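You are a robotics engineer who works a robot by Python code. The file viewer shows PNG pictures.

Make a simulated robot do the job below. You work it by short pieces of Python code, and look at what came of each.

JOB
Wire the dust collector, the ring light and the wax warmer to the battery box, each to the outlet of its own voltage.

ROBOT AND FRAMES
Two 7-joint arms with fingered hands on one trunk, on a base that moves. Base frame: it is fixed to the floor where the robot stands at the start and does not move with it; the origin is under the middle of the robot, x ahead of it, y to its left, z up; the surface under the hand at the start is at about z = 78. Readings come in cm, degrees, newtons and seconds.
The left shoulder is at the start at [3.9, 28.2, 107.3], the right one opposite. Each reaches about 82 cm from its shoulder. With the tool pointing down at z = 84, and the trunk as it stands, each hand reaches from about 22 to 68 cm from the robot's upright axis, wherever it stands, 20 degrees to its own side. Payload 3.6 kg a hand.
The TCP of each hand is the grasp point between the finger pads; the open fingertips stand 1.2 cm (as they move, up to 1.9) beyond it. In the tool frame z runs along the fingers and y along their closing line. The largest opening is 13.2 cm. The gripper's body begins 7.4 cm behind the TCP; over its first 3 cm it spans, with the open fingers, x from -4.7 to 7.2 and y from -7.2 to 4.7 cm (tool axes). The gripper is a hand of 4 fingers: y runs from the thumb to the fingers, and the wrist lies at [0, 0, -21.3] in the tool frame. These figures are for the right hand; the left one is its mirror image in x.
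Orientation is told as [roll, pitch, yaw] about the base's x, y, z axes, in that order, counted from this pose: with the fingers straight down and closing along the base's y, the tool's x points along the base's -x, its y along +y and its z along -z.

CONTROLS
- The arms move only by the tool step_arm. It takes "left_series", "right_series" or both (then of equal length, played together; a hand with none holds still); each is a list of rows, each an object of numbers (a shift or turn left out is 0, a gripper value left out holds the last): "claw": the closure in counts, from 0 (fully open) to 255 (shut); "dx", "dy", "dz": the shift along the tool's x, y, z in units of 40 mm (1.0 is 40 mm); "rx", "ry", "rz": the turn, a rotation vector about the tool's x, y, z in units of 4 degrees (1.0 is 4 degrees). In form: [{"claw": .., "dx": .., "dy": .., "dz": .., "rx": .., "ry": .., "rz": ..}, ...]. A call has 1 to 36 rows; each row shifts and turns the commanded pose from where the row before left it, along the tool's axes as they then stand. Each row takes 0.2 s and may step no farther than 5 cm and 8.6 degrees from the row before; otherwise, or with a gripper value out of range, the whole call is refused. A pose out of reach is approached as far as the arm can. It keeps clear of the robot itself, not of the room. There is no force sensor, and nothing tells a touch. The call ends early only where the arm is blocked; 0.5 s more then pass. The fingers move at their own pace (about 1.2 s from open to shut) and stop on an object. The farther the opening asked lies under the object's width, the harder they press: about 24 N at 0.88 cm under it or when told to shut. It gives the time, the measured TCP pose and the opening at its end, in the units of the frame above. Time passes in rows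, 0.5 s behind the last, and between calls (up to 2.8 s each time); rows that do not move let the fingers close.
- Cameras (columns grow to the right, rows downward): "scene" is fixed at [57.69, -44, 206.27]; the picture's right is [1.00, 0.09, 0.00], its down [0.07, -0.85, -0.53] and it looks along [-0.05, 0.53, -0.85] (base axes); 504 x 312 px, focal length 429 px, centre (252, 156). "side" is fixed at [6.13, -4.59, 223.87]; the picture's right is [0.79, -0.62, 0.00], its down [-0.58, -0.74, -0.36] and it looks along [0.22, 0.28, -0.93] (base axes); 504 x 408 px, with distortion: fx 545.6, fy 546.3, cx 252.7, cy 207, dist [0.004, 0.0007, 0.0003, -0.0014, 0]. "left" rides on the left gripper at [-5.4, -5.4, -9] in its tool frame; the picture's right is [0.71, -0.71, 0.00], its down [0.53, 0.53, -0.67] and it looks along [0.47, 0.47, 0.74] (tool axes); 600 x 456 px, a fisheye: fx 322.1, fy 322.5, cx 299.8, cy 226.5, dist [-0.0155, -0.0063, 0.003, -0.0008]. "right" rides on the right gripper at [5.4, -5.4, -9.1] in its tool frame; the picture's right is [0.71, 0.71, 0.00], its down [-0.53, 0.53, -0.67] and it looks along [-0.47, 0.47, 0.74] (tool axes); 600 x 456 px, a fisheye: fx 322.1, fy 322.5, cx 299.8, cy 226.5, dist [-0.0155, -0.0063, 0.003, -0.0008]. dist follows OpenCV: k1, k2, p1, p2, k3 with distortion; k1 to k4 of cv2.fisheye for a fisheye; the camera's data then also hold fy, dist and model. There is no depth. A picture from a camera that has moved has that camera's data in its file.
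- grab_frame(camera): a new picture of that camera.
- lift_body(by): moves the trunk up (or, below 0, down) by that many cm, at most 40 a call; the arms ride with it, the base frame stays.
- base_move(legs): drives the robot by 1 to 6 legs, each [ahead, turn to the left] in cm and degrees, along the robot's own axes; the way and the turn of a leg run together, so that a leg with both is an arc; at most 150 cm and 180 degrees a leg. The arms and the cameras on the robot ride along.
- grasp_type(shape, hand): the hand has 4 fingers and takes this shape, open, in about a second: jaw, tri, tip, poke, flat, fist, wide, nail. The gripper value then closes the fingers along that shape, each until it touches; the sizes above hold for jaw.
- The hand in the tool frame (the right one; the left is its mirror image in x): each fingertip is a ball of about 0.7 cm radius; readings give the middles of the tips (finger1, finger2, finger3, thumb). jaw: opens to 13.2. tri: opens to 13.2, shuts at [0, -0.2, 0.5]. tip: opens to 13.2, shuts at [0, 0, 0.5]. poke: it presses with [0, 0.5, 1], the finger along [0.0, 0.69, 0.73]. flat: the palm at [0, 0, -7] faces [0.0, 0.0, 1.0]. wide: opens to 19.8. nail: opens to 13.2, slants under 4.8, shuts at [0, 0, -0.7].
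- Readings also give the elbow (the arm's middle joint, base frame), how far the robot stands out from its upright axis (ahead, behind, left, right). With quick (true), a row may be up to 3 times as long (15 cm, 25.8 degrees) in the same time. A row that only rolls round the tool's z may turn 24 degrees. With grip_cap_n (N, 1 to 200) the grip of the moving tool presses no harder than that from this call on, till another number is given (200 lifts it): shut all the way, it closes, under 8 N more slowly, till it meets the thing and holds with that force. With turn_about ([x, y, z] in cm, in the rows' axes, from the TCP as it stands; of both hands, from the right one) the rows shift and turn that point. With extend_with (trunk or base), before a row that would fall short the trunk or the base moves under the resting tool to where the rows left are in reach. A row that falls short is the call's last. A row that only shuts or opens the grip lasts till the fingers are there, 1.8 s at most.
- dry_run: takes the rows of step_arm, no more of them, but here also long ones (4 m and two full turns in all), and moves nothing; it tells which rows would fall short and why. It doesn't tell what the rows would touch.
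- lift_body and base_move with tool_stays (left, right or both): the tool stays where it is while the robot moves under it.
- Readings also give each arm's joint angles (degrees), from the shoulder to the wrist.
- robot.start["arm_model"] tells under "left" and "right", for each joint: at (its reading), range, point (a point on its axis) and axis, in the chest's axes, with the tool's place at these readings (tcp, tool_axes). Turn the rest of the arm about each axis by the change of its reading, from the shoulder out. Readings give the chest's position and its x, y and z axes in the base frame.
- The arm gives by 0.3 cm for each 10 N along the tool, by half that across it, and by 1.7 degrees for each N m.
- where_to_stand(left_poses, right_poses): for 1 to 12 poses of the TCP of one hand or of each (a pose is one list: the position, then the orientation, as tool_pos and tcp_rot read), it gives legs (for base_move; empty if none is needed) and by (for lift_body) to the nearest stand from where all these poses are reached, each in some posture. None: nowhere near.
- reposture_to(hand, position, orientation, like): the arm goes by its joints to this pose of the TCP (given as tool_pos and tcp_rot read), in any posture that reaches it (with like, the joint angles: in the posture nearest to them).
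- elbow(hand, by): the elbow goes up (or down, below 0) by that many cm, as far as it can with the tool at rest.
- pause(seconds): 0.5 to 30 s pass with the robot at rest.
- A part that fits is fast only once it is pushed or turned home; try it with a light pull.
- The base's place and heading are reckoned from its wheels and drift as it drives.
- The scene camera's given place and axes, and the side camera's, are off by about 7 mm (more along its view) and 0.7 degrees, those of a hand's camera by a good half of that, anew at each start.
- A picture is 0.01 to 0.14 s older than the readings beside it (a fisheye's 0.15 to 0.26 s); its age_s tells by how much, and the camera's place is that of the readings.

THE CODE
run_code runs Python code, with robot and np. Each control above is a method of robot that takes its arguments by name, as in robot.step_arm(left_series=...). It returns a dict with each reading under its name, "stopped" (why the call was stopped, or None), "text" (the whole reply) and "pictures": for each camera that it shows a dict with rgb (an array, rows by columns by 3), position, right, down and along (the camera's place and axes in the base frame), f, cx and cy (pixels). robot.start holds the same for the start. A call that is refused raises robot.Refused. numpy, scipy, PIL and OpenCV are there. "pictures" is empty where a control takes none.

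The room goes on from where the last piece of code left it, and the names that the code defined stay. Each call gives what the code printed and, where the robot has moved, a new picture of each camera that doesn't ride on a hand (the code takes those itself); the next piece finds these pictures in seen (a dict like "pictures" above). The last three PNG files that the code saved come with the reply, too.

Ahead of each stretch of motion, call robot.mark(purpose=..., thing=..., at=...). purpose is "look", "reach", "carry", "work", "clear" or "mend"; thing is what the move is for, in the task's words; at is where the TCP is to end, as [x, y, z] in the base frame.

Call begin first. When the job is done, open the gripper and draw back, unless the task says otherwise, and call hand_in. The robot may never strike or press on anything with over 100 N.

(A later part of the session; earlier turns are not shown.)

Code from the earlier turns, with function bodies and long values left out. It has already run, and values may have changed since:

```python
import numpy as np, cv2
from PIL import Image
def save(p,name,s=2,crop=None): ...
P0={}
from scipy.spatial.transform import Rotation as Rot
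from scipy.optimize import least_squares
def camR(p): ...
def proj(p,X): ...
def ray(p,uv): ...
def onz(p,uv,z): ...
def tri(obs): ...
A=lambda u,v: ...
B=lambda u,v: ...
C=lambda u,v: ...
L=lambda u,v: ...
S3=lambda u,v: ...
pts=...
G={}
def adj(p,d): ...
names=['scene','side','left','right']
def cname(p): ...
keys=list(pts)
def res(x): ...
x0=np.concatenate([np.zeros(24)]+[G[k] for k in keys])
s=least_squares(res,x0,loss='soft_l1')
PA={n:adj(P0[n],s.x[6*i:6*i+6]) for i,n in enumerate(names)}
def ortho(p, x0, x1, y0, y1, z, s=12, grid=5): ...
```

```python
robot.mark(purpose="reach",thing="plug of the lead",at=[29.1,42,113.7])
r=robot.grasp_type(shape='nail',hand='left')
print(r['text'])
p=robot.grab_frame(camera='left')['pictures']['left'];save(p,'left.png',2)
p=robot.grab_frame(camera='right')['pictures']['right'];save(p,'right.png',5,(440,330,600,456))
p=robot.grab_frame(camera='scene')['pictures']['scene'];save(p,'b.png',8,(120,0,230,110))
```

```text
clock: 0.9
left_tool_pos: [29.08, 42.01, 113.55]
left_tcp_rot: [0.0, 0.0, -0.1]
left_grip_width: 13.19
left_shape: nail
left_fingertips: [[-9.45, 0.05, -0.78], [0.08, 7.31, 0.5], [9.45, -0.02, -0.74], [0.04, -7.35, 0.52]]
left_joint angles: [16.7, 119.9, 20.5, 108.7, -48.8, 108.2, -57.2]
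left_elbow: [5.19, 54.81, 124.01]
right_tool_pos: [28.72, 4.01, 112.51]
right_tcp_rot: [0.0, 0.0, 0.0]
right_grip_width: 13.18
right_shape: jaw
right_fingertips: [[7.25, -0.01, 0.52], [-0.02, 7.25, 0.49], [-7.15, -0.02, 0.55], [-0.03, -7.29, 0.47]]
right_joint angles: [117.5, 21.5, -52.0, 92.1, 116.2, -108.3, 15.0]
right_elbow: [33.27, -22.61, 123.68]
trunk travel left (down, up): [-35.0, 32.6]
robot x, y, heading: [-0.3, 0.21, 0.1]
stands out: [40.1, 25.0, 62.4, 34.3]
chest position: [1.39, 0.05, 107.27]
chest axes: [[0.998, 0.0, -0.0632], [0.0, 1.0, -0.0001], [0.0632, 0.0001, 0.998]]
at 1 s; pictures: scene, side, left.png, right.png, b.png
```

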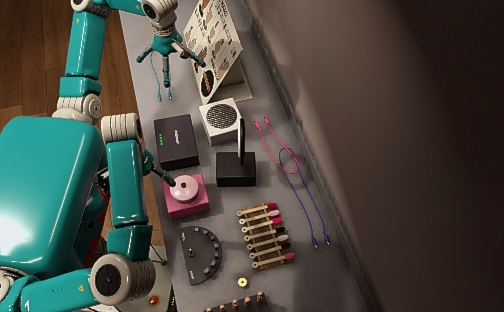

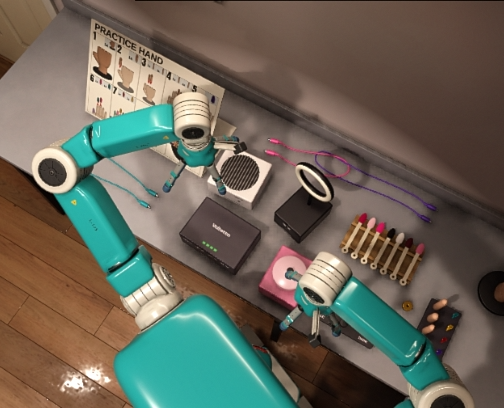

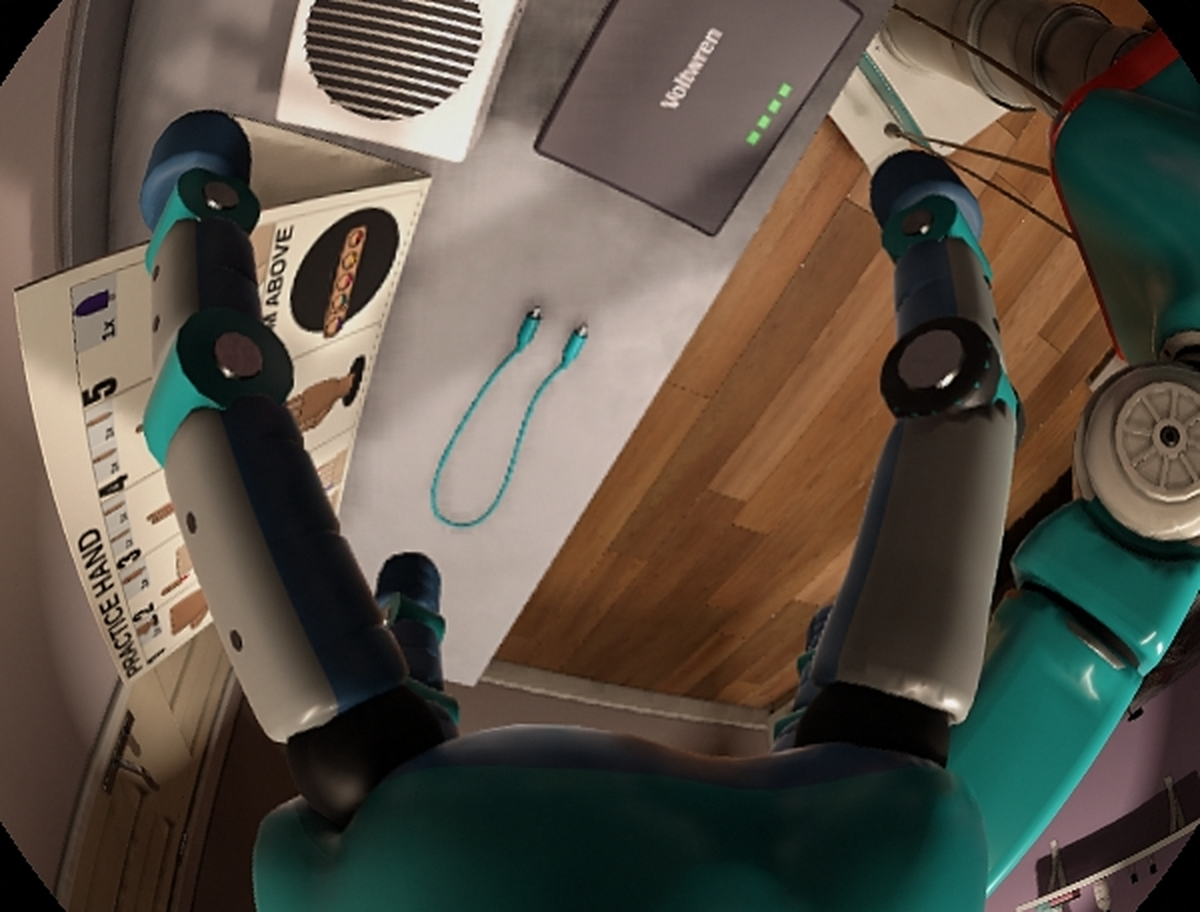

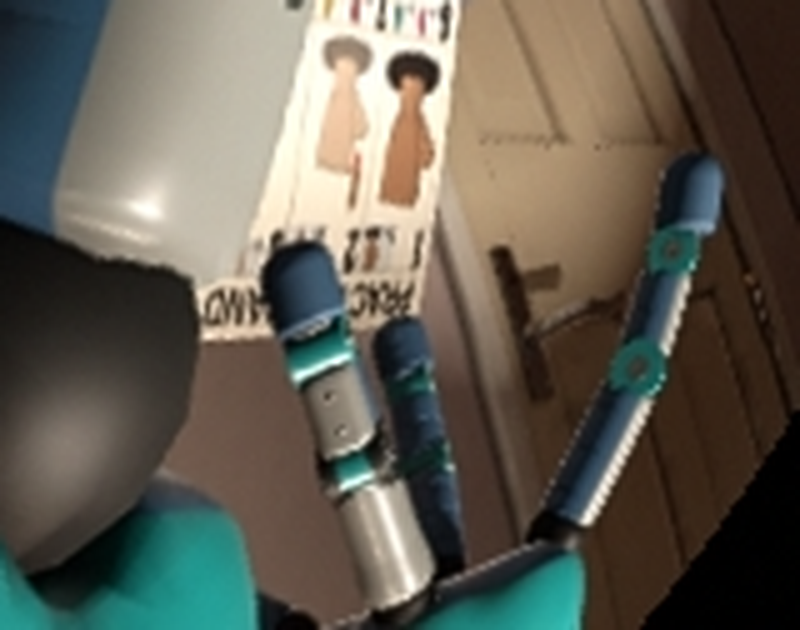

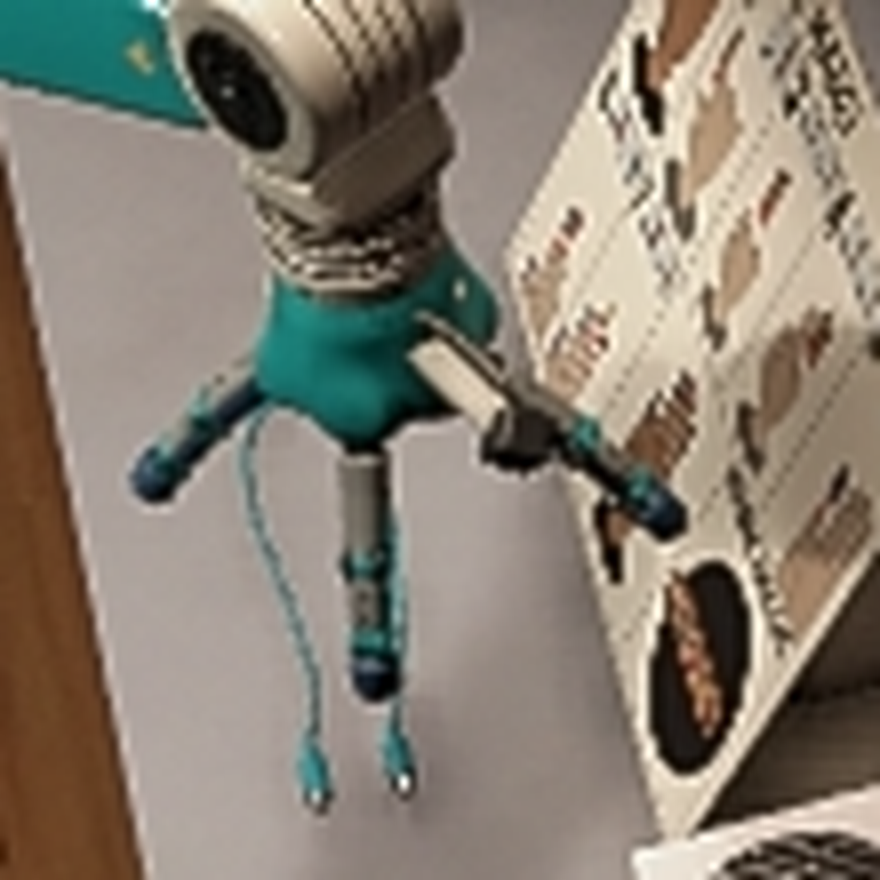

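```python
def toolcam(hand,d=None):
    s=-1 if hand=='left' else 1
    p=dict(P0[hand]); 
    R0=Rtool(robot.start[hand+'_tcp_rot'])
    M=camR(p)@R0
    p['right'],p['down'],p['along']=M
    p['position']=np.array([s*5.4,-5.4,-9.05])
    return p
F0=np.diag([-1.,1,-1])
def Rtool(rpy): return Rot.from_euler('xyz',rpy,degrees=True).as_matrix()@F0
def rpy_of(R): return Rot.from_matrix(R@F0).as_euler('xyz',degrees=True)
tc=toolcam('left');print(camR(tc))
def onplane(p,uv,n,c):
    d=ray(p,uv);n=np.array(n,float);return p['position']+d*(c-n@p['position'])/(n@d)
for nm,uv in [('distal',(918,222)),('mid',(932,360))]:
    print(nm,[onplane(tc,np.array(uv)/2-.5,[1,0,0],x) for x in(-0.6,-0.75)])
for nm,uv in [('tipend',(925,152)),('tipc',(925,200)),('base',(880,715)),('base2',(870,760))]:
    print(nm,onplane(tc,np.array(uv)/2-.5,[1,0,0],0))
for nm,uv in [('distal',(218,196)),('mid',(238,357))]:
    print(nm,[onplane(tc,np.array(uv)/2-.5,[0,1,0],x) for x in(-0.6,-0.75)])
pl=robot.grab_frame(camera='left')['pictures']['left']
im=cv2.resize(pl['rgb'],None,fx=2,fy=2,interpolation=cv2.INTER_CUBIC)
for X in r['left_fingertips']:
    uv=(proj(tc,X)[0]+.5)*2;d=np.linalg.norm(X-tc['position'])
    cv2.circle(im,tuple(int(a) for a in uv),int(2*322*0.7/d),(255,255,0),1)
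Image.fromarray(im).save('a.png')
q=dict(tc);q['rgb']=pl['rgb']
# side view of the thumb on plane x=-0.3
s_=80;ys=np.arange(-10,0,1/s_);zs=np.arange(-10,3,1/s_)
YY,ZZ=np.meshgrid(ys,zs);uv=proj(q,np.stack([np.full(YY.size,-0.3),YY.ravel(),ZZ.ravel()],1)).reshape(*YY.shape,2).astype(np.float32)
im=cv2.remap(q['rgb'],uv[...,0],uv[...,1],cv2.INTER_CUBIC)
im[::s_]=(255,255,0);im[:,::s_]=(255,255,0);Image.fromarray(im).save('b.png')
```

```text
[[ 0.71 -0.71 -0.  ]
 [ 0.53  0.53 -0.67]
 [ 0.47  0.47  0.74]]
distal [array([-0.6 , -6.49, -1.6 ]), array([-0.75, -6.46, -1.83])]
mid [array([-0.6 , -5.52, -3.9 ]), array([-0.75, -5.52, -4.06])]
tipend [ 0.   -7.69  0.93]
tipc [ 0.   -6.98 -0.29]
base [ 0.   -3.57 -6.87]
base2 [ 0.   -3.38 -7.25]
distal [array([-7.38, -0.6 , -2.  ]), array([-7.32, -0.75, -2.22])]
mid [array([-5.79, -0.6 , -4.12]), array([-5.78, -0.75, -4.27])]
at 1 s; pictures: a.png, b.png
```

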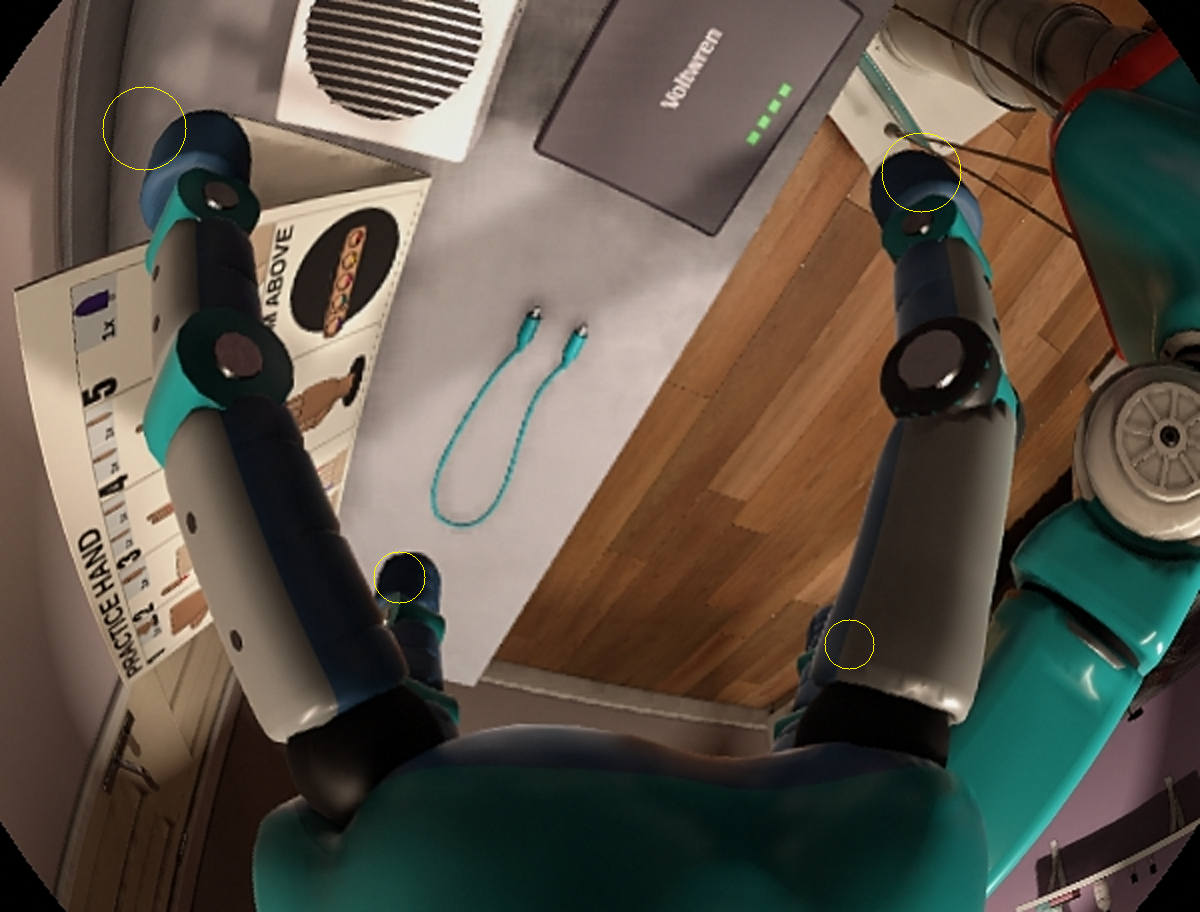

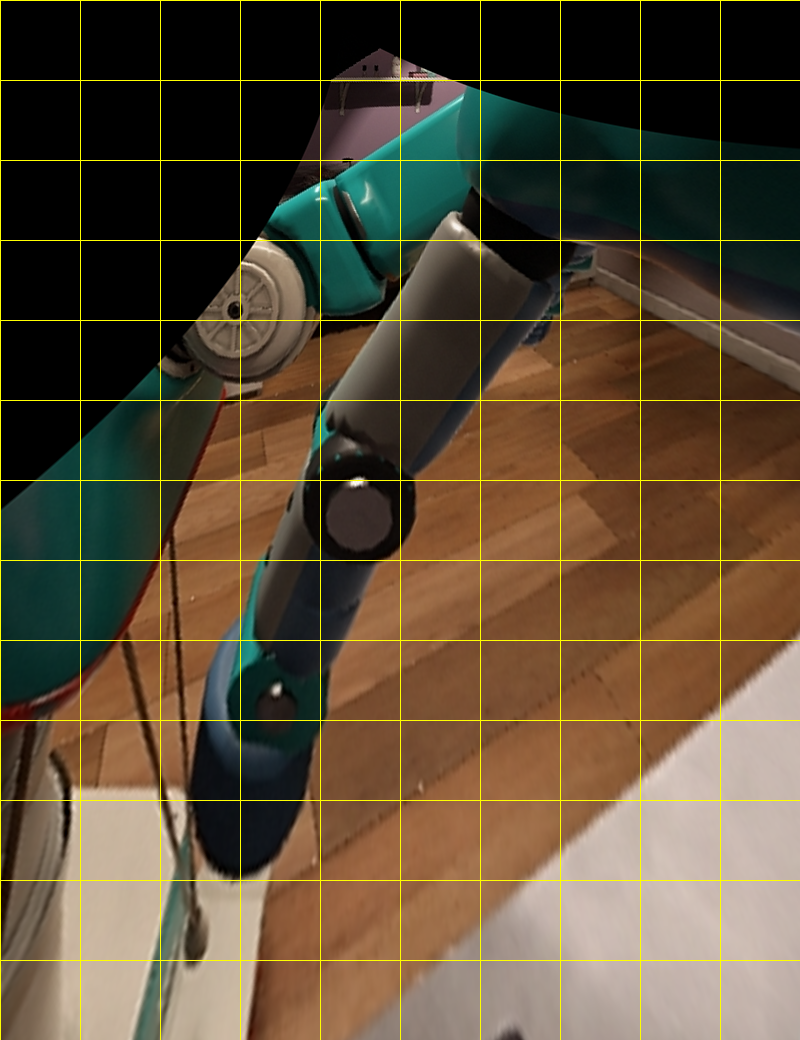

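```python
def Rplug(hand,psi,th,roll=0):
    R=Rot.from_euler('z',psi,degrees=True)*Rot.from_euler('x',roll,degrees=True)*Rot.from_euler('y',-th,degrees=True)
    if hand=='right': R=R*Rot.from_euler('z',180,degrees=True)
    return R.as_matrix()@F0
def pose(hand,X,psi,th): return [float(a) for a in list(X)+list(rpy_of(Rplug(hand,psi,th)))]
T={'teal':([16.3,57.7,79.5],-70,0),'pink':([54.6,47.3,79.5],118,0),'pink1':([57.8,49.6,79.5],118,0),'purple':([75.5,5,79.5],-72,0),'purple1':([79.3,6.4,79.5],-72,0),
'batL':([17,39,81.7],18,45),'batR':([20.5,27.5,81.7],18,45),'wax':([25.5,12.3,81.7],20.5,55),'ring':([40,26,81.7],7,20),'dust':([42,42.4,81.7],25,20)}
for h in ['left','right']:
    for k,(X,psi,th) in T.items():
        try:
            r=robot.where_to_stand(**{h+'_poses':[pose(h,X,psi,th)]})
            print(h,k,r['text'][:300].replace('\n',' | '))
        except robot.Refused as e: print(h,k,'ref',e)
for ks in [['batL','batR','wax','ring','dust','teal'],['batL','batR','ring','dust','pink'],['batL','batR','ring','purple']]:
    r=robot.where_to_stand(left_poses=[pose('left',*T[k]) for k in ks]);print(ks,r['text'][:300])
```

```text
left teal legs: [] | by: 0.0
left pink legs: [[0.0, -90.0], [-15.0, 0.0], [0.0, 75.0]] | by: 0.0
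left pink1 legs: [[0.0, -90.0], [-15.0, 0.0], [0.0, 75.0]] | by: 0.0
left purple legs: [[7.5, 0.0], [0.0, -60.0]] | by: 0.0
left purple1 legs: [[7.5, 0.0], [0.0, -60.0]] | by: 0.0
left batL legs: [] | by: 20.0
left batR legs: [] | by: 20.0
left wax legs: [] | by: 20.0
left ring legs: [] | by: 0.0
left dust legs: [] | by: 0.0
right teal legs: [[0.0, -80.5], [-45.62, 0.0], [0.0, 80.5]] | by: 0.0
right pink legs: [[0.0, 76.0], [30.92, 0.0], [0.0, -46.0]] | by: 0.0
right pink1 legs: [[0.0, -90.0], [-45.0, 0.0], [0.0, 120.0]] | by: 0.0
right purple legs: [[0.0, -45.0], [21.21, 0.0], [0.0, 105.0]] | by: 0.0
right purple1 legs: [[0.0, 76.0], [30.92, 0.0], [0.0, -16.0]] | by: 0.0
right batL legs: [[0.0, -45.0], [-31.82, 0.0], [0.0, 45.0]] | by: 0.0
right batR legs: [[0.0, -45.0], [-21.21, 0.0], [0.0, 45.0]] | by: 0.0
right wax legs: [] | by: 10.0
right ring legs: [[0.0, -90.0], [-15.0, 0.0], [0.0, 90.0]] | by: 0.0
right dust legs: [[0.0, -90.0], [-30.0, 0.0], [0.0, 90.0]] | by: 0.0
['batL', 'batR', 'wax', 'ring', 'dust', 'teal'] legs: []
by: 20.0
['batL', 'batR', 'ring', 'dust', 'pink'] legs: [[0.0, -90.0], [7.5, 0.0], [0.0, 60.0]]
by: 10.0
['batL', 'batR', 'ring', 'purple'] legs: [[0.0, -45.0], [10.61, 0.0], [0.0, -15.0]]
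by: 10.0
at 1 s; pictures: scene, side
```

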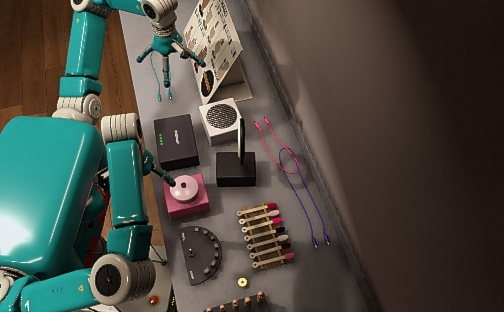

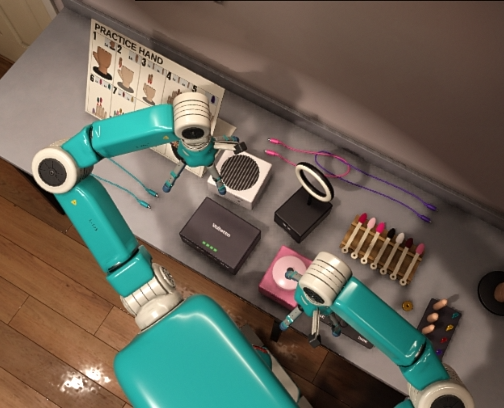

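```python
from scipy.spatial.transform import Slerp
ST=dict(robot.start)
def upd(r):
    for k,v in r.items():
        if k not in('pictures',): ST[k]=v
    return r
upd(robot.grab_frame(camera='side'))
def cur(h): return np.array(ST[h+'_tool_pos'],float),Rtool(ST[h+'_tcp_rot'])
def rows_from(p0,R0,poses,claws=None):
    rows=[]
    for i,(p,R) in enumerate(poses):
        d=R0.T@(p-p0)/4;w=Rot.from_matrix(R0.T@R).as_rotvec(degrees=True)/4
        row=dict(dx=float(d[0]),dy=float(d[1]),dz=float(d[2]),rx=float(w[0]),ry=float(w[1]),rz=float(w[2]))
        if claws is not None and claws[i] is not None: row['claw']=float(claws[i])
        rows.append(row);p0,R0=p,R
    return rows
def dry(h,wps):
    p0,R0=cur(h)
    r=robot.dry_run(**{h+'_series':rows_from(p0,R0,[(np.array(p,float),R) for p,R in wps])})
    return r['text']
for k in ['pink','pink1']:
    X,psi,th=T[k]
    print(k,dry('left',[([45,45,105],Rplug('left',60,0)),(np.array(X)+[0,0,10],Rplug('left',psi,0)),(X,Rplug('left',psi,0))]))
X,psi,th=T['purple']
print(dry('right',[([60,0,105],Rplug('right',-120,0)),(X,Rplug('right',psi,0))]))
X,psi,th=T['teal']
print(dry('left',[([20,55,100],Rplug('left',-50,0)),(X,Rplug('left',psi,0))]))
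AM=robot.start['arm_model']
def fk(h,q,pts=False):
    m=AM[h];Rr=np.eye(3);t=np.zeros(3);P=[]
    for a0,a,pt,ax in zip(m['at'],q,m['point'],m['axis']):
        pt=np.array(pt);ax=np.array(ax)/np.linalg.norm(ax)
        P.append(Rr@pt+t)
        Rj=Rot.from_rotvec(ax*np.radians(a-a0)).as_matrix()
        t=Rr@(pt-Rj@pt)+t;Rr=Rr@Rj
    p=Rr@np.array(m['tcp'])+t;R=Rr@np.array(m['tool_axes']).T
    return (p,R,np.array(P)) if pts else (p,R)
def chest(): return np.array(ST['chest position']),np.array(ST['chest axes']).T
c,Rc=chest();p,R,PP=fk('left',ST['left_joint angles'],True);print(c+Rc@p,rpy_of(Rc@R));print(PP@Rc.T+c)
```

```text
pink left hand would fall short: row 2, 3 (row 2: joint 1, 2 at its end (1 is at the shoulder); short by 5.8 cm and 18.0 degrees; another posture of the arm reaches the last pose; with extend_with the robot looks for a place from which the rows are in reach)
left fingertips at the last pose, as now bent (base frame): [[50.0, 55.7, 80.3], [48.0, 43.9, 79.0], [58.9, 39.0, 80.2], [60.9, 50.8, 78.9]]
pink1 left hand would fall short: row 2, 3 (row 2: joint 1, 2 at its end (1 is at the shoulder); short by 9.6 cm and 27.0 degrees; another posture of the arm reaches the last pose; with extend_with the robot looks for a place from which the rows are in reach)
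left fingertips at the last pose, as now bent (base frame): [[53.2, 58.0, 80.3], [51.2, 46.2, 79.0], [62.1, 41.3, 80.2], [64.1, 53.1, 78.9]]
right hand would fall short: row 1, 2 (row 1: the arm is stretched; short by 4.8 cm and 9.0 degrees; no clear posture reaches the last pose from here; it does with the base 30.0 cm ahead and 0.0 to the left; with extend_with the robot looks for a place from which the rows are in reach)
right fingertips at the last pose, as now bent (base frame): [[77.6, -1.8, 79.1], [68.6, 2.8, 79.2], [73.2, 11.9, 79.2], [82.4, 7.3, 79.1]]
every row is in reach
left fingertips at the last pose, as now bent (base frame): [[19.4, 48.8, 80.3], [23.0, 60.2, 79.0], [12.9, 66.6, 80.3], [9.3, 55.2, 79.0]]
[ 29.01  42.05 113.71] [-0.01  0.04  0.03]
[[  3.32  21.5  107.3 ]
 [  3.89  28.28 107.34]
 [  3.59  36.41 111.96]
 [  5.3   54.66 124.2 ]
 [ 13.36  52.1  128.89]
 [ 29.02  42.06 135.01]
 [ 29.02  42.06 129.51]]
at 1 s; pictures: scene, side
```

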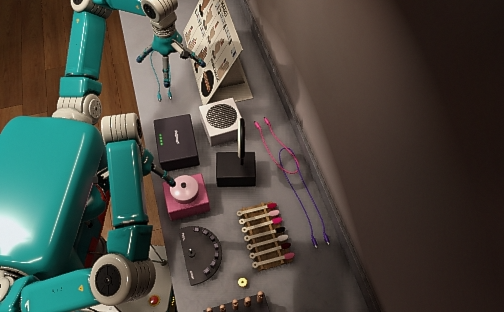

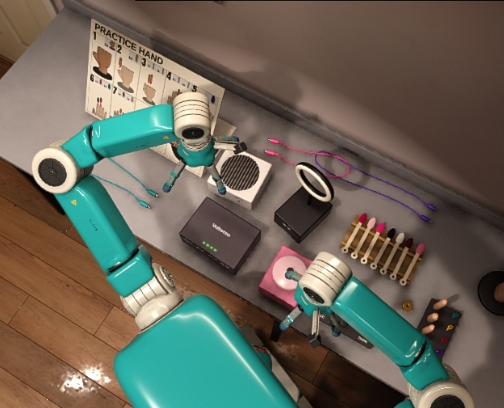

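```python
import pickle
LOG=[]
def snap(c='left',tag=''):
    r=upd(robot.grab_frame(camera=c));p=r['pictures'][c]
    if c in('left','right'):
        p['tp'],p['tR']=cur(c);p['tips']=np.array(ST[c+'_fingertips']);p['hand']=c
    p['tag']=tag;p['cam']=c;p['base']=ST['robot x, y, heading'];p['i']=len(LOG);LOG.append(p);return p
def show(r,h='left'):
    upd(r);print('stopped:',r['stopped'],'| t',r['clock'],h,r[h+'_tool_pos'],r[h+'_tcp_rot'],'w',r[h+'_grip_width'],'q',r[h+'_joint angles'],'elbow',r[h+'_elbow'],'chest',r['chest position'])
    extra=[l for l in r['text'].split('\n') if not any(l.startswith(k) for k in ['clock','left_','right_','trunk','robot x','stands','chest'])]
    if extra: print(extra)
p=snap('left','start')
robot.mark(purpose="reach",thing="teal lead's first plug",at=[16.2,57.9,79.5])
show(robot.lift_body(by=20))
print(ST['chest axes'],ST['trunk travel left (down, up)'])
show(robot.grasp_type(shape='tip',hand='left'))
print(ST['left_fingertips'])
p=snap('left','up');save(p,'left.png',2)
p=snap('right','up');save(p,'right.png',2)
print(dry('left',[([20,55,105],Rplug('left',-50,0)),([16.2,57.9,79.5],Rplug('left',-70,0)),([16.2,55,92],Rplug('left',-70,0)),([20,36,92],Rplug('left',18,0)),([20,36,86],Rplug('left',18,45)),([17,39,81.7],Rplug('left',18,45)),([20,27,81.7],Rplug('left',18,45)),([25.5,12.3,81.7],Rplug('left',20,55))]))
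```

```text
stopped: None | t 4.0 left [29.07, 42.05, 133.38] [0.0, 0.0, -0.1] w 13.17 q [9.6, 126.1, 18.0, 106.5, -46.5, 102.2, -62.7] elbow [3.54, 52.63, 146.85] chest [0.16, 0.04, 127.36]
[[1.0, 0.0, -0.0049], [0.0, 1.0, -0.0001], [0.0049, 0.0001, 1.0]] [-55.0, 12.6]
stopped: None | t 4.9 left [29.05, 42.04, 133.43] [0.0, 0.0, -0.1] w 13.17 q [9.6, 126.2, 18.0, 106.5, -46.5, 102.2, -62.7] elbow [3.54, 52.63, 146.85] chest [0.15, 0.04, 127.37]
[[-9.59, 0.03, -1.08], [0.08, 7.31, 0.5], [9.45, -0.02, -0.74], [0.04, -7.35, 0.52]]
left hand would fall short: row 5, 6, 7, 8 (row 5: joint 4 at its end (1 is at the shoulder); short by 6.1 cm and 46.0 degrees; another posture of the arm reaches the last pose; with extend_with the robot looks for a place from which the rows are in reach)
left fingertips at the last pose, as now bent (base frame): [[29.9, 13.8, 90.4], [23.4, 19.2, 81.7], [19.8, 10.1, 74.6], [28.4, 5.5, 81.7]]
at 5 s; pictures: scene, side, left.png, right.png
```

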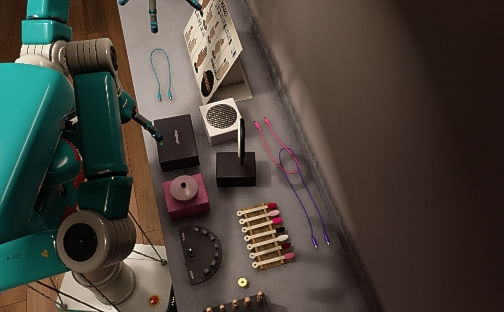

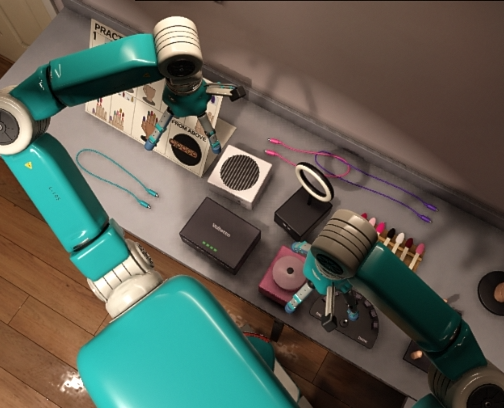

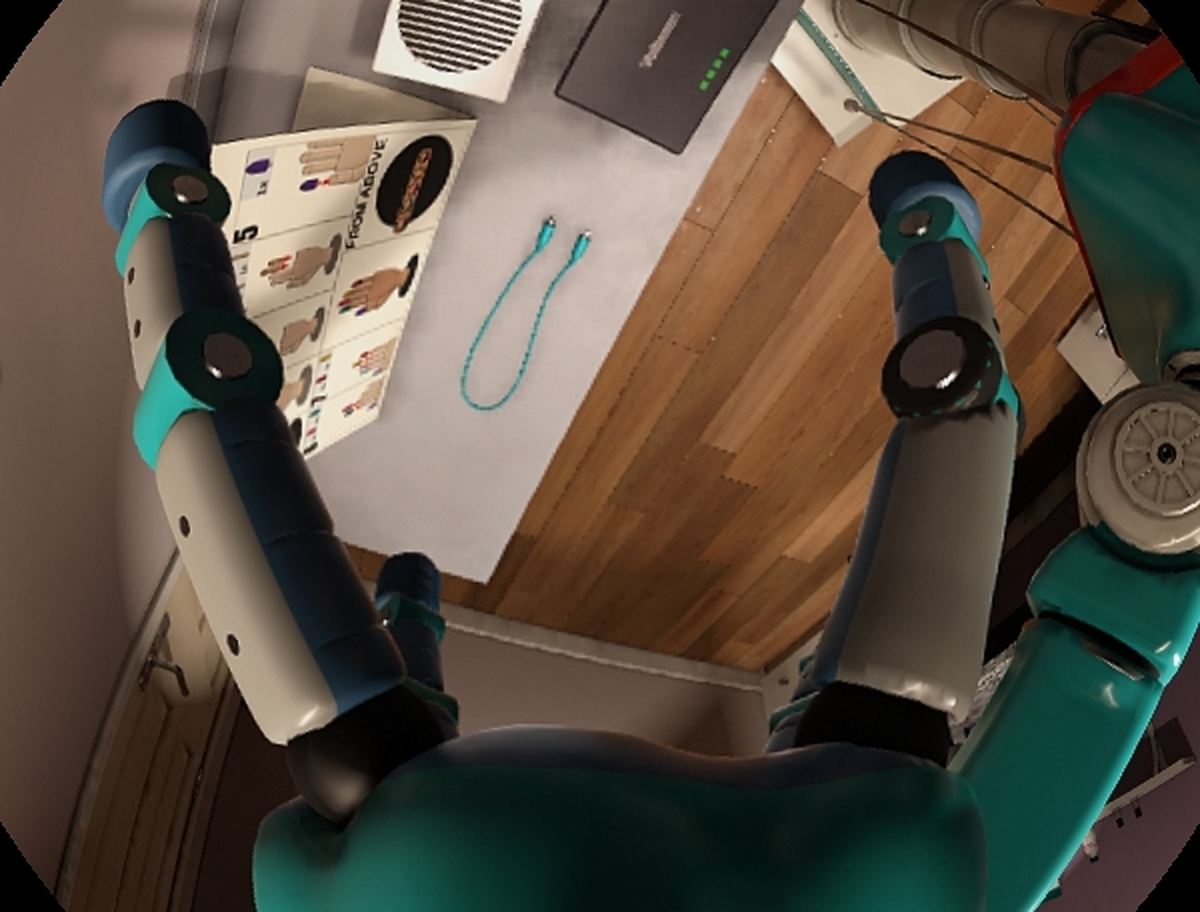

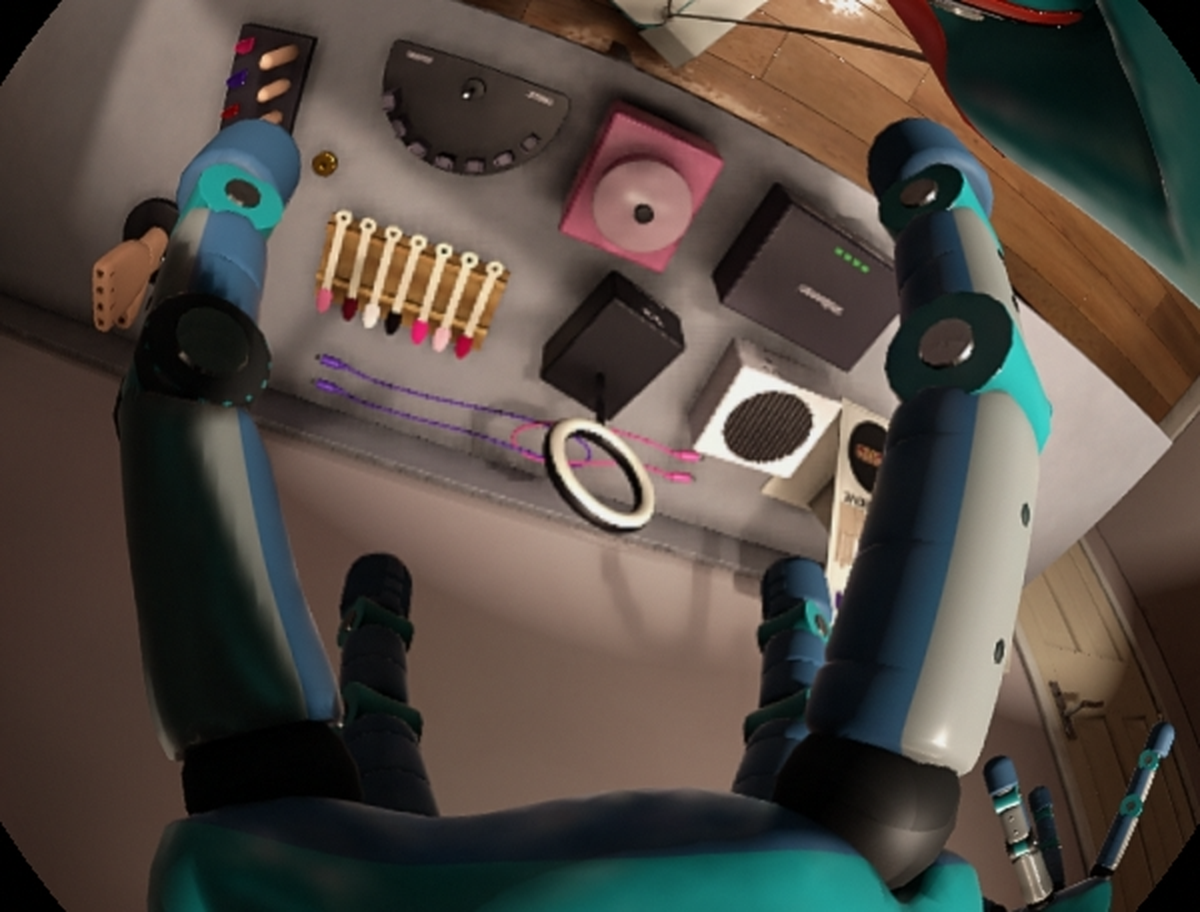

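```python
def ik(h,p,R,q0,c=None,Rc=None,w=0.002,marg=3):
    if c is None: c,Rc=chest()
    pt=Rc.T@(np.array(p)-c);Rt=Rc.T@R;rg=np.array(AM[h]['range'])
    q0=np.clip(q0,rg[:,0]+marg+.01,rg[:,1]-marg-.01)
    def f(q):
        a,B=fk(h,q);return np.concatenate([a-pt,20*Rot.from_matrix(B@Rt.T).as_rotvec(),w*(q-q0)])
    s=least_squares(f,q0,bounds=(rg[:,0]+marg,rg[:,1]-marg),max_nfev=40)
    e=np.linalg.norm(s.fun[:6]);P=fk(h,s.x,True)[2]@Rc.T+c
    return s.x,e,P
rng=np.random.default_rng(0)
def sols(h,p,R,n=25,**k):
    rg=np.array(AM[h]['range']);out=[]
    for i in range(n):
        q,e,P=ik(h,p,R,rng.uniform(rg[:,0],rg[:,1]),**k)
        if e<0.1: out.append((q,P))
    out.sort(key=lambda a:(a[0][5]>0,a[0][0]))
    return out
np.set_printoptions(precision=1,suppress=True,linewidth=200)
for nm,X,psi,th in [('teal',[16.2,57.9,79.5],-70,0),('piv',[22,35,86],18,45),('bat',[18.5,33,81.7],18,45),('wax',[25.5,12.3,81.7],20,55)]:
    print(nm)
    for q,P in sols('left',X,Rplug('left',psi,th))[::2]: print('  ',q,P[3],P[5])
```

```text
teal
   [-33.2  59.    2.7 100.3  58.4 -65.8  17.7] [ -9.3  54.4 114. ] [ 16.2  57.9 100.8]
   [-24.3  28.3  28.5 100.9  36.3 -91.3  -5.8] [ -9.   43.8 102.5] [ 16.2  57.9 100.8]
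   [-16.4  16.3  41.1 101.4  23.4 -99.2 -19.5] [-5.3 38.7 98.8] [ 16.2  57.9 100.8]
   [  62.7   20.8  144.   101.2  -56.1  -66.1 -108.5] [ 30.3  36.3 113.9] [ 16.2  57.9 100.8]
   [167.  130.9 133.8  93.4  73.2 -32.4  30.8] [  1.2  57.9 125.6] [ 16.2  57.9 100.8]
   [ -17.6   88.4  -39.5  101.3 -107.6   35.5 -144.7] [  0.   59.4 124.8] [ 16.2  57.9 100.8]
   [  11.3   94.5  -77.5  102.3 -106.5   24.1 -137.6] [  5.   59.5 127.4] [ 16.2  57.9 100.8]
   [  61.    88.1 -141.4  101.3 -124.1    7.  -108.2] [ 13.2  57.9 129.6] [ 16.2  57.9 100.8]
   [ 160.   133.9  144.    93.7 -108.8   36.4 -151.5] [ -0.3  57.6 124.5] [ 16.2  57.9 100.8]
piv
   [-38.   42.4 -29.6 136.4 -29.6 -59.5 160.4] [-15.   46.8 108.3] [  7.7  30.3 101.1]
   [-33.2  49.3 -36.1 136.6 -31.2 -64.  169. ] [-12.1  49.8 109.3] [  7.7  30.3 101.1]
   [-33.2  49.3 -36.1 136.6 -31.1 -64.  169. ] [-12.1  49.8 109.3] [  7.7  30.3 101.1]
   [-24.9  57.6 -46.7 137.  147.8  70.1  -0.3] [ -7.6  53.  110.6] [  7.7  30.4 101.1]
   [  40.7   62.3 -124.3  137.3  154.6   97.8   47.1] [ 17.6  53.3 115.7] [  7.7  30.4 101.1]
bat
   [-57.  -19.5   1.4 127.5  13.9 -30.5  66.6] [-19.1  15.  107.6] [ 4.2 28.4 96.8]
   [-57.  -20.    1.7 127.5  14.5 -30.7  65.6] [-19.   14.8 107.6] [ 4.2 28.4 96.8]
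   [-57.  -20.    1.7 127.5  14.5 -30.7  65.6] [-19.   14.8 107.6] [ 4.2 28.4 96.8]
   [-56.9 -12.1  -2.9 127.5   3.4 -29.3  82.4] [-20.8  18.4 107.4] [ 4.2 28.3 96.8]
   [-48.6  24.6 -24.1 128.  -36.9 -43.1 150.5] [-21.1  37.5 107.5] [ 4.2 28.3 96.8]
   [-41.6  37.5 -34.4 128.4 138.3  53.2 -13.3] [-17.4  44.1 108. ] [ 4.2 28.3 96.8]
   [  14.2   60.2 -101.9  129.7  144.    92.    34. ] [  8.   53.7 110.1] [ 4.2 28.4 96.8]
wax
   [-24.7   4.5 -55.  105.5 -69.6 -69.2 169. ] [-9.9 27.7 98.4] [ 9.1  6.3 93.9]
   [   8.7   17.9  -84.7  106.3  -43.8 -103.4 -169. ] [ 7.3 35.  97.3] [ 9.1  6.3 93.9]
   [  21.    17.9  -95.8  106.3  -31.5 -112.  -157.4] [13.6 34.5 98.9] [ 9.1  6.3 93.9]
   [  21.    17.9  -95.8  106.3  -31.5 -112.  -157.4] [13.6 34.5 98.9] [ 9.1  6.3 93.9]
   [  77.   -17.9 -143.3  104.3   48.5  -99.9  -83.1] [ 27.4  11.6 115.7] [ 9.1  6.3 93.9]
   [-46.6 -16.4 -37.6 104.4  93.2  37.7 -19. ] [-16.1  15.8 104.6] [ 9.1  6.3 93.9]
   [-18.5   8.7 -60.4 105.7 114.8  76.8  -7.6] [-7.  30.1 97.5] [ 9.1  6.3 93.9]
   [  64.8   -4.7 -134.1  105.  -148.4  112.    82. ] [ 28.5  19.1 111.3] [ 9.1  6.3 93.9]
   [  70.9  -10.9 -138.8  104.6 -139.6  106.6   89.8] [ 28.3  15.4 113.6] [ 9.1  6.3 93.9]
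   [  76.8  -17.6 -143.1  104.3 -131.7  100.1   96.6] [ 27.4  11.8 115.7] [ 9.1  6.3 93.9]
at 5 s; pictures: none, as the robot has not moved
```

```python
TT=[('teal',[16.2,57.9,79.5],-70,0),('piv0',[24,35,86],18,0),('piv',[24,35,86],18,45),('batL',[17,39,81.7],18,45),('batR',[20.5,28,81.7],18,45),('wax',[25.5,12.3,81.7],20,55),('ring',[40.5,26,81.7],7,20),('dust',[43,42.8,81.7],25,20)]
qn=np.array([10,50,-30,90,-70,50,-50.])
for (bx,by,bh,cz) in [(-15,0,0,127),(-20,0,0,127),(-20,0,0,117),(-20,-5,15,120),(-18,-8,0,120)]:
    Rc=Rot.from_euler('z',bh,degrees=True).as_matrix();c=np.array([bx+.5,by,cz])
    print('base',bx,by,bh,cz)
    for nm,X,psi,th in TT:
        q,e,P=ik('left',X,Rplug('left',psi,th),qn,c=c,Rc=Rc)
        print('  ',nm,q,round(e,2),P[3])
```

```text
base -15 0 0 127
   teal [  11.4   76.4  -47.4   83.1 -101.1   53.2 -153. ] 0.0 [ -6.7  57.8 118.5]
   piv0 [  28.2   58.9  -47.4  104.3 -119.4   81.1  -28.4] 0.0 [  1.8  52.7 113.1]
   piv [  85.1   39.2 -144.   119.9 -161.    74.1   69. ] 2.99 [ 18.7  38.8 127.3]
   batL [ -24.   -20.    25.5  119.  -161.    48.9 -121. ] 1.6 [-21.4  18.4  98.6]
   batR [ -29.   -20.     9.2  114.5 -161.    37.4 -118.4] 5.27 [-23.2  17.4  99.6]
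   wax [ -26.5  -20.    -9.9   92.6 -161.     1.6 -120.8] 8.96 [-21.8  16.7  99.4]
   ring [  42.8   35.2  -56.6   73.5 -139.5   64.5  -36.9] 0.0 [ 10.7  41.4 109.6]
   dust [  43.6   43.8  -54.4   57.4 -128.8   56.7  -40.2] 0.0 [ 10.   45.3 112.3]
base -20 0 0 127
   teal [  20.2   70.4  -49.4   72.9 -100.3   57.9 -157. ] 0.0 [ -8.   56.3 116.6]
   piv0 [  35.9   54.8  -50.6   92.6 -116.5   80.2  -33.3] 0.0 [  0.4  50.6 113.5]
   piv [  87.2   39.9 -144.   112.4 -161.    64.6   66. ] 2.2 [ 13.7  38.8 128.5]
   batL [ -14.1  -20.    30.6  113.1 -161.    50.  -123.8] 2.52 [-21.9  18.9  97.5]
   batR [  81.    25.4 -144.   110.1 -161.    74.2   75.8] 0.8 [ 14.8  32.5 122.8]
   wax [  30.9   16.4  -73.7   87.2  -20.7  -88.1 -169. ] 0.0 [  0.2  32.9 101.3]
   ring [  51.2   29.6  -61.1   55.3 -131.4   57.7  -44.1] 0.0 [  9.1  37.5 111.6]
   dust [  55.3   32.   -62.3   27.  -114.4   48.9  -55.7] 0.0 [ 10.2  38.1 113.9]
base -20 0 0 117
   teal [  17.5   82.   -39.8   87.4  -96.4   66.9 -152.5] 0.0 [-10.3  58.5 112.4]
   piv0 [  41.6   62.   -45.6  102.6 -107.8   90.1  -29.3] 0.0 [  1.   52.5 108.1]
   piv [  62.6   72.7  -95.2  129.3 -161.    73.5   22.2] 0.79 [  1.9  53.7 116.3]
   batL [  -2.8   65.5  -26.2  131.7 -161.    70.   -19. ] 3.24 [-16.1  56.2 103. ]
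   batR [  92.7   37.7 -140.6  128.2 -161.    77.7   70.3] 0.03 [ 14.4  36.7 121.1]
   wax [  69.9   22.8 -103.8  105.6 -161.   100.6   41.8] 0.0 [ 13.5  31.5 107.6]
   ring [  54.9   38.3  -56.6   72.3 -128.7   71.4  -40.3] 0.0 [  9.5  41.3 105.4]
   dust [  55.3   45.9  -55.2   54.4 -121.1   65.1  -45. ] 0.0 [  8.5  44.7 107.6]
base -20 -5 15 120
   teal [  53.1   59.4  -72.9   55.2  -90.1   64.8 -169. ] 0.52 [ -9.3  49.8 112.8]
   piv0 [  56.1   43.7  -57.2   76.8 -109.7   86.   -47.3] 0.0 [ -3.2  44.5 110.3]
   piv [  58.6   58.7  -86.3  109.8 -161.    59.9    4.5] 0.33 [ -7.8  49.4 114.1]
   batL [  11.5   51.7  -33.8  112.6 -161.    58.8  -37.9] 1.88 [-23.1  47.3 100.6]
   batR [  96.6   24.6 -144.   110.8 -161.    59.6   66.8] 0.8 [  6.8  32.5 124.2]
   wax [  76.8   13.2 -113.5   93.2 -161.    82.6   41.6] 0.01 [  6.5  28.5 112.4]
   ring [  69.2   11.9  -66.7   27.3 -114.    55.5  -67.4] 0.01 [  5.8  28.2 110.3]
   dust [  69.7   17.5  -70.8   11.1 -102.3   46.1  -71. ] 3.55 [  5.5  31.  111.2]
base -18 -8 0 120
   teal [  17.2   80.8  -44.    70.8  -89.7   61.4 -169. ] 0.33 [ -8.3  50.3 114.5]
   piv0 [  32.1   69.6  -42.2   99.3 -106.6   82.5  -40.6] 0.0 [ -1.7  47.5 111.9]
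   piv [   0.4   65.3  -24.2  123.5 -161.    64.9  -22.2] 1.4 [-12.8  48.1 106.1]
   batL [ -18.1    3.8   24.6  123.7 -161.    64.5  -97.4] 0.8 [-23.2  23.3  89.9]
   batR [  86.7   51.1 -139.1  125.5 -161.    71.8   58. ] 3.41 [ 13.2  35.9 123.1]
   wax [  76.3   28.1 -122.5  112.4 -161.    94.    58.8] 0.01 [ 16.2  25.7 114.2]
   ring [  46.8   46.   -53.    74.5 -127.7   66.1  -47.2] 0.0 [  7.9  37.9 107.2]
   dust [  51.2   49.3  -54.3   46.7 -115.4   57.8  -56.8] 0.0 [  8.6  38.7 109.9]
at 5 s; pictures: none, as the robot has not moved
```

```python
import time
def skew(a): return np.array([[0,-a[2],a[1]],[a[2],0,-a[0]],[-a[1],a[0],0]])
KM={h:dict(at=np.array(AM[h]['at']),pt=np.array(AM[h]['point']),ax=np.array(AM[h]['axis'])/np.linalg.norm(AM[h]['axis'],axis=1)[:,None],tcp=np.array(AM[h]['tcp']),R=np.array(AM[h]['tool_axes']).T,rg=np.array(AM[h]['range'])) for h in AM}
for h in KM: KM[h]['K']=np.array([skew(a) for a in KM[h]['ax']])
def fkb(h,Q):
    m=KM[h];N=len(Q);Rr=np.tile(np.eye(3),(N,1,1));t=np.zeros((N,3));P=[];AX=[]
    for j in range(7):
        P.append(Rr@m['pt'][j]+t);AX.append(Rr@m['ax'][j])
        a=np.radians(Q[:,j]-m['at'][j]);K=m['K'][j]
        Rj=np.eye(3)+np.sin(a)[:,None,None]*K+(1-np.cos(a))[:,None,None]*(K@K)
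        t=np.einsum('nij,nj->ni',Rr,m['pt'][j]-Rj@m['pt'][j])+t;Rr=Rr@Rj
    return Rr@m['tcp']+t,Rr@m['R'],np.stack(P,1),np.stack(AX,1)
def ikb(h,pt,Rt,Q,it=60,k0=0.15):
    rg=KM[h]['rg'];Q=Q.copy()
    for i in range(it):
        p,R,P,AX=fkb(h,Q)
        e=np.concatenate([pt-p,20*Rot.from_matrix(Rt@R.transpose(0,2,1)).as_rotvec()],1)
        J=np.concatenate([np.cross(AX,p[:,None]-P),20*AX],2).transpose(0,2,1)
        Ji=J.transpose(0,2,1)@np.linalg.inv(J@J.transpose(0,2,1)+4*np.eye(6))
        g=(np.exp(-(Q-rg[:,0])/15)-np.exp(-(rg[:,1]-Q)/15))*(k0 if i<it-12 else 0)*3
        dq=np.einsum('nij,nj->ni',Ji,e)+g-np.einsum('nij,nj->ni',Ji@J,g)
        dq*=np.minimum(1,0.3/np.maximum(np.abs(dq).max(1),1e-9))[:,None]
        Q=np.clip(Q+np.degrees(dq),rg[:,0],rg[:,1])
    p,R,P,AX=fkb(h,Q)
    e=np.linalg.norm(np.concatenate([pt-p,20*Rot.from_matrix(Rt@R.transpose(0,2,1)).as_rotvec()],1),axis=1)
    return Q,e,P
def evalstands(h,stands,TT,seeds):
    pts_=[];Rs=[];Qs=[]
    for (bx,by,bh,cz) in stands:
        Rc=Rot.from_euler('z',bh,degrees=True).as_matrix();c=np.array([bx+.5,by,cz])
        for nm,X,psi,th in TT:
            for s_ in seeds: pts_.append(Rc.T@(np.array(X)-c));Rs.append(Rc.T@Rplug(h,psi,th));Qs.append(s_)
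    Q,e,P=ikb(h,np.array(pts_),np.array(Rs),np.array(Qs,float))
    rg=KM[h]['rg'];mg=np.minimum(Q-rg[:,0],rg[:,1]-Q).min(1);mg[e>0.2]=-e[e>0.2]
    sh=(len(stands),len(TT),len(seeds))
    return Q.reshape(*sh,7),mg.reshape(sh),P.reshape(*sh,7,3)
stands=[(bx,by,bh,cz) for bx in(-35,-27,-20,-12,-5) for by in(-20,-10,0,10,20,30,40,50) for bh in(-20,0,20,40) for cz in(107,117,127) if .943*bx+.334*by<1]
t0=time.time()
RES={}
for h,nm,seeds in [('left','L-',[[10,20,-30,90,20,-50,120]]),('left','L+',[[30,70,-45,90,-100,60,-50]]),('right','R+',[[30,30,30,90,-30,50,-45]]),('right','R-',[[30,70,45,90,100,-60,120]])]:
    Q,mg,P=evalstands(h,stands,TT,seeds);RES[nm]=(Q,mg,P)
    sc=mg[:,:,0].min(1);print(nm,time.time()-t0)
    for i in np.argsort(-sc)[:6]: print('  ',stands[i],mg[i,:,0])
    print(Q[np.argmax(sc),:,0])
```

```text
L- 2.412937641143799
   (-5, -10, 20, 127) [52.9 37.4 28.  32.  27.3 27.  47.8 38. ]
   (-12, -10, 0, 127) [60.1 35.1 24.1 29.  24.3 24.2 44.7 52.1]
   (-20, -10, -20, 127) [42.7 37.  24.6 23.  24.  22.  47.  51.4]
   (-5, -20, 0, 127) [30.9 43.2 28.6 21.3 25.7 26.1 50.5 53.8]
   (-5, 0, 20, 127) [54.2 24.4 22.6 24.1 26.5 18.4 38.4 43.6]
   (-5, -10, 0, 127) [57.6 29.1 17.  20.  18.8 20.8 40.4 47.7]
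[[ 32.7  60.7 -53.6  56.2  80.7 -62.1  -2.4]
 [ 39.4  56.1 -57.8  97.   64.7 -77.6 133.6]
 [ -7.7  31.8 -16.9 116.    8.5 -55.9 117.8]
 [-18.7  37.4 -13.  112.   13.4 -40.6 114.5]
 [-16.2  24.4 -24.1 116.7  -6.7 -51.4 122.1]
 [-15.4   4.  -42.  104.7 -46.7 -49.8 142.2]
 [ 39.2  25.1 -46.7  72.2  35.6 -67.2 119.9]
 [ 47.4  25.  -34.4  40.   40.3 -58.  109.3]]
L+ 4.885343790054321
   (-27, 20, -20, 117) [28.5 36.6 18.  10.4 24.4 27.7 51.8 51.7]
   (-27, 30, -20, 107) [14.8 40.3 22.7  9.9 31.3 18.6 44.4 42.9]
   (-35, 20, -20, 107) [38.1 37.9 24.   9.9 28.4 32.  37.4 38. ]
   (-35, 0, -20, 107) [11.1 35.3 19.1  9.5 12.4 24.  49.4 19.4]
   (-35, 20, -20, 117) [45.5 43.  20.4 10.  24.8 30.3  9.4 10.4]
   (-27, 30, -20, 117) [22.9 43.9 29.  21.4 29.1  8.7 42.2 50.4]
[[  12.1   95.1  -49.5  115.5 -102.8   53.8 -109.6]
 [  65.5   67.8  -79.9  107.4  -97.3   71.9    2.1]
 [  86.    51.8 -119.1  126.  -144.4   86.5   57.8]
 [  81.    46.6 -130.   133.4 -153.6   93.5   73.7]
 [  87.4   31.4 -122.6  116.8 -136.7   87.1   69.2]
 [  87.     5.5 -117.3   75.6 -126.1   87.3   54.3]
 [  71.    41.   -85.8   66.6 -112.2   62.   -14.4]
 [  62.3   57.   -79.1   69.  -112.3   62.4  -11.9]]
R+ 7.35374903678894
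   (-35, 50, 20, 107) [42.8 36.9 18.6  7.  14.4 34.4 48.3 21.3]
   (-20, 40, 0, 107) [11.  42.1 17.  15.2  4.7 12.9 48.3 26.9]
   (-35, 30, 40, 107) [42.3 37.3 14.9 14.2  4.3  8.3 45.5 40.5]
   (-20, 30, 40, 117) [38.7 23.2  7.1 17.2  3.2  3.8 32.8 44.1]
   (-20, 50, 0, 107) [31.6 40.   7.5  1.7  2.5 20.8 47.9 47.4]
   (-12, 30, 20, 117) [ 5.9 33.2 16.9 17.1 10.6  1.1 37.2 46.5]
[[  87.8   31.7  -91.6   77.8  -83.6   72.2   61.9]
 [  82.5   67.2  -85.2   90.6  -81.5   78.1  -49.1]
 [  36.6   72.8  -42.4  125.4 -142.9   68.6  -24.4]
 [  41.5   67.8  -59.4  134.9 -157.    77.1   -7.9]
 [   4.1   67.6  -15.1  129.6 -147.5   65.3  -38.9]
 [ -15.9   54.5   18.4  109.6 -123.4   45.8  -88.2]
 [  63.4   59.6  -61.3   59.  -103.4   66.7  -63.9]
 [  76.8   30.8  -63.2   23.3  -99.9   65.2  -88.7]]
R- 9.73411226272583
   (-35, 40, 40, 127) [-1.1 29.9 30.1 31.9 30.1 38.1 50.4 24.8]
   (-35, 40, 40, 107) [-1.8 23.4  6.5  2.   0.1 14.4 37.  41.7]
   (-35, 50, 40, 117) [-2.3 33.7 12.2  8.  13.9 38.3 46.5 47.4]
   (-35, 50, 40, 127) [-3.6 38.2 26.9 26.1 31.2 37.1 53.1 44.5]
   (-35, 40, 40, 117) [-3.9 23.6 15.5 14.5 12.7 27.1 42.1 47.7]
   (-35, 30, 40, 107) [-5.3 18.2  9.5 14.1  6.1  8.4 30.4 40.3]
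[[ 81.6 -23.  130.5  59.8 -90.  -53.4 172. ]
 [ 27.8  60.4 -42.5  92.9  64.5 -79.3 142.1]
 [-10.   21.   -3.7 113.9  -3.4 -63.1 124.4]
 [-14.1  13.1 -13.9 112.1 -18.9 -59.6 132.2]
 [-23.1  19.4   0.6 113.9  -1.3 -49.9 120.1]
 [-27.9  16.1  28.4  98.8  48.3 -30.1  64.5]
 [ 19.4  45.6 -10.5  62.7  38.3 -64.6 118.8]
 [ 47.6  32.1 -26.7  26.8  45.8 -53.1  98.8]]
at 5 s; pictures: none, as the robot has not moved
```

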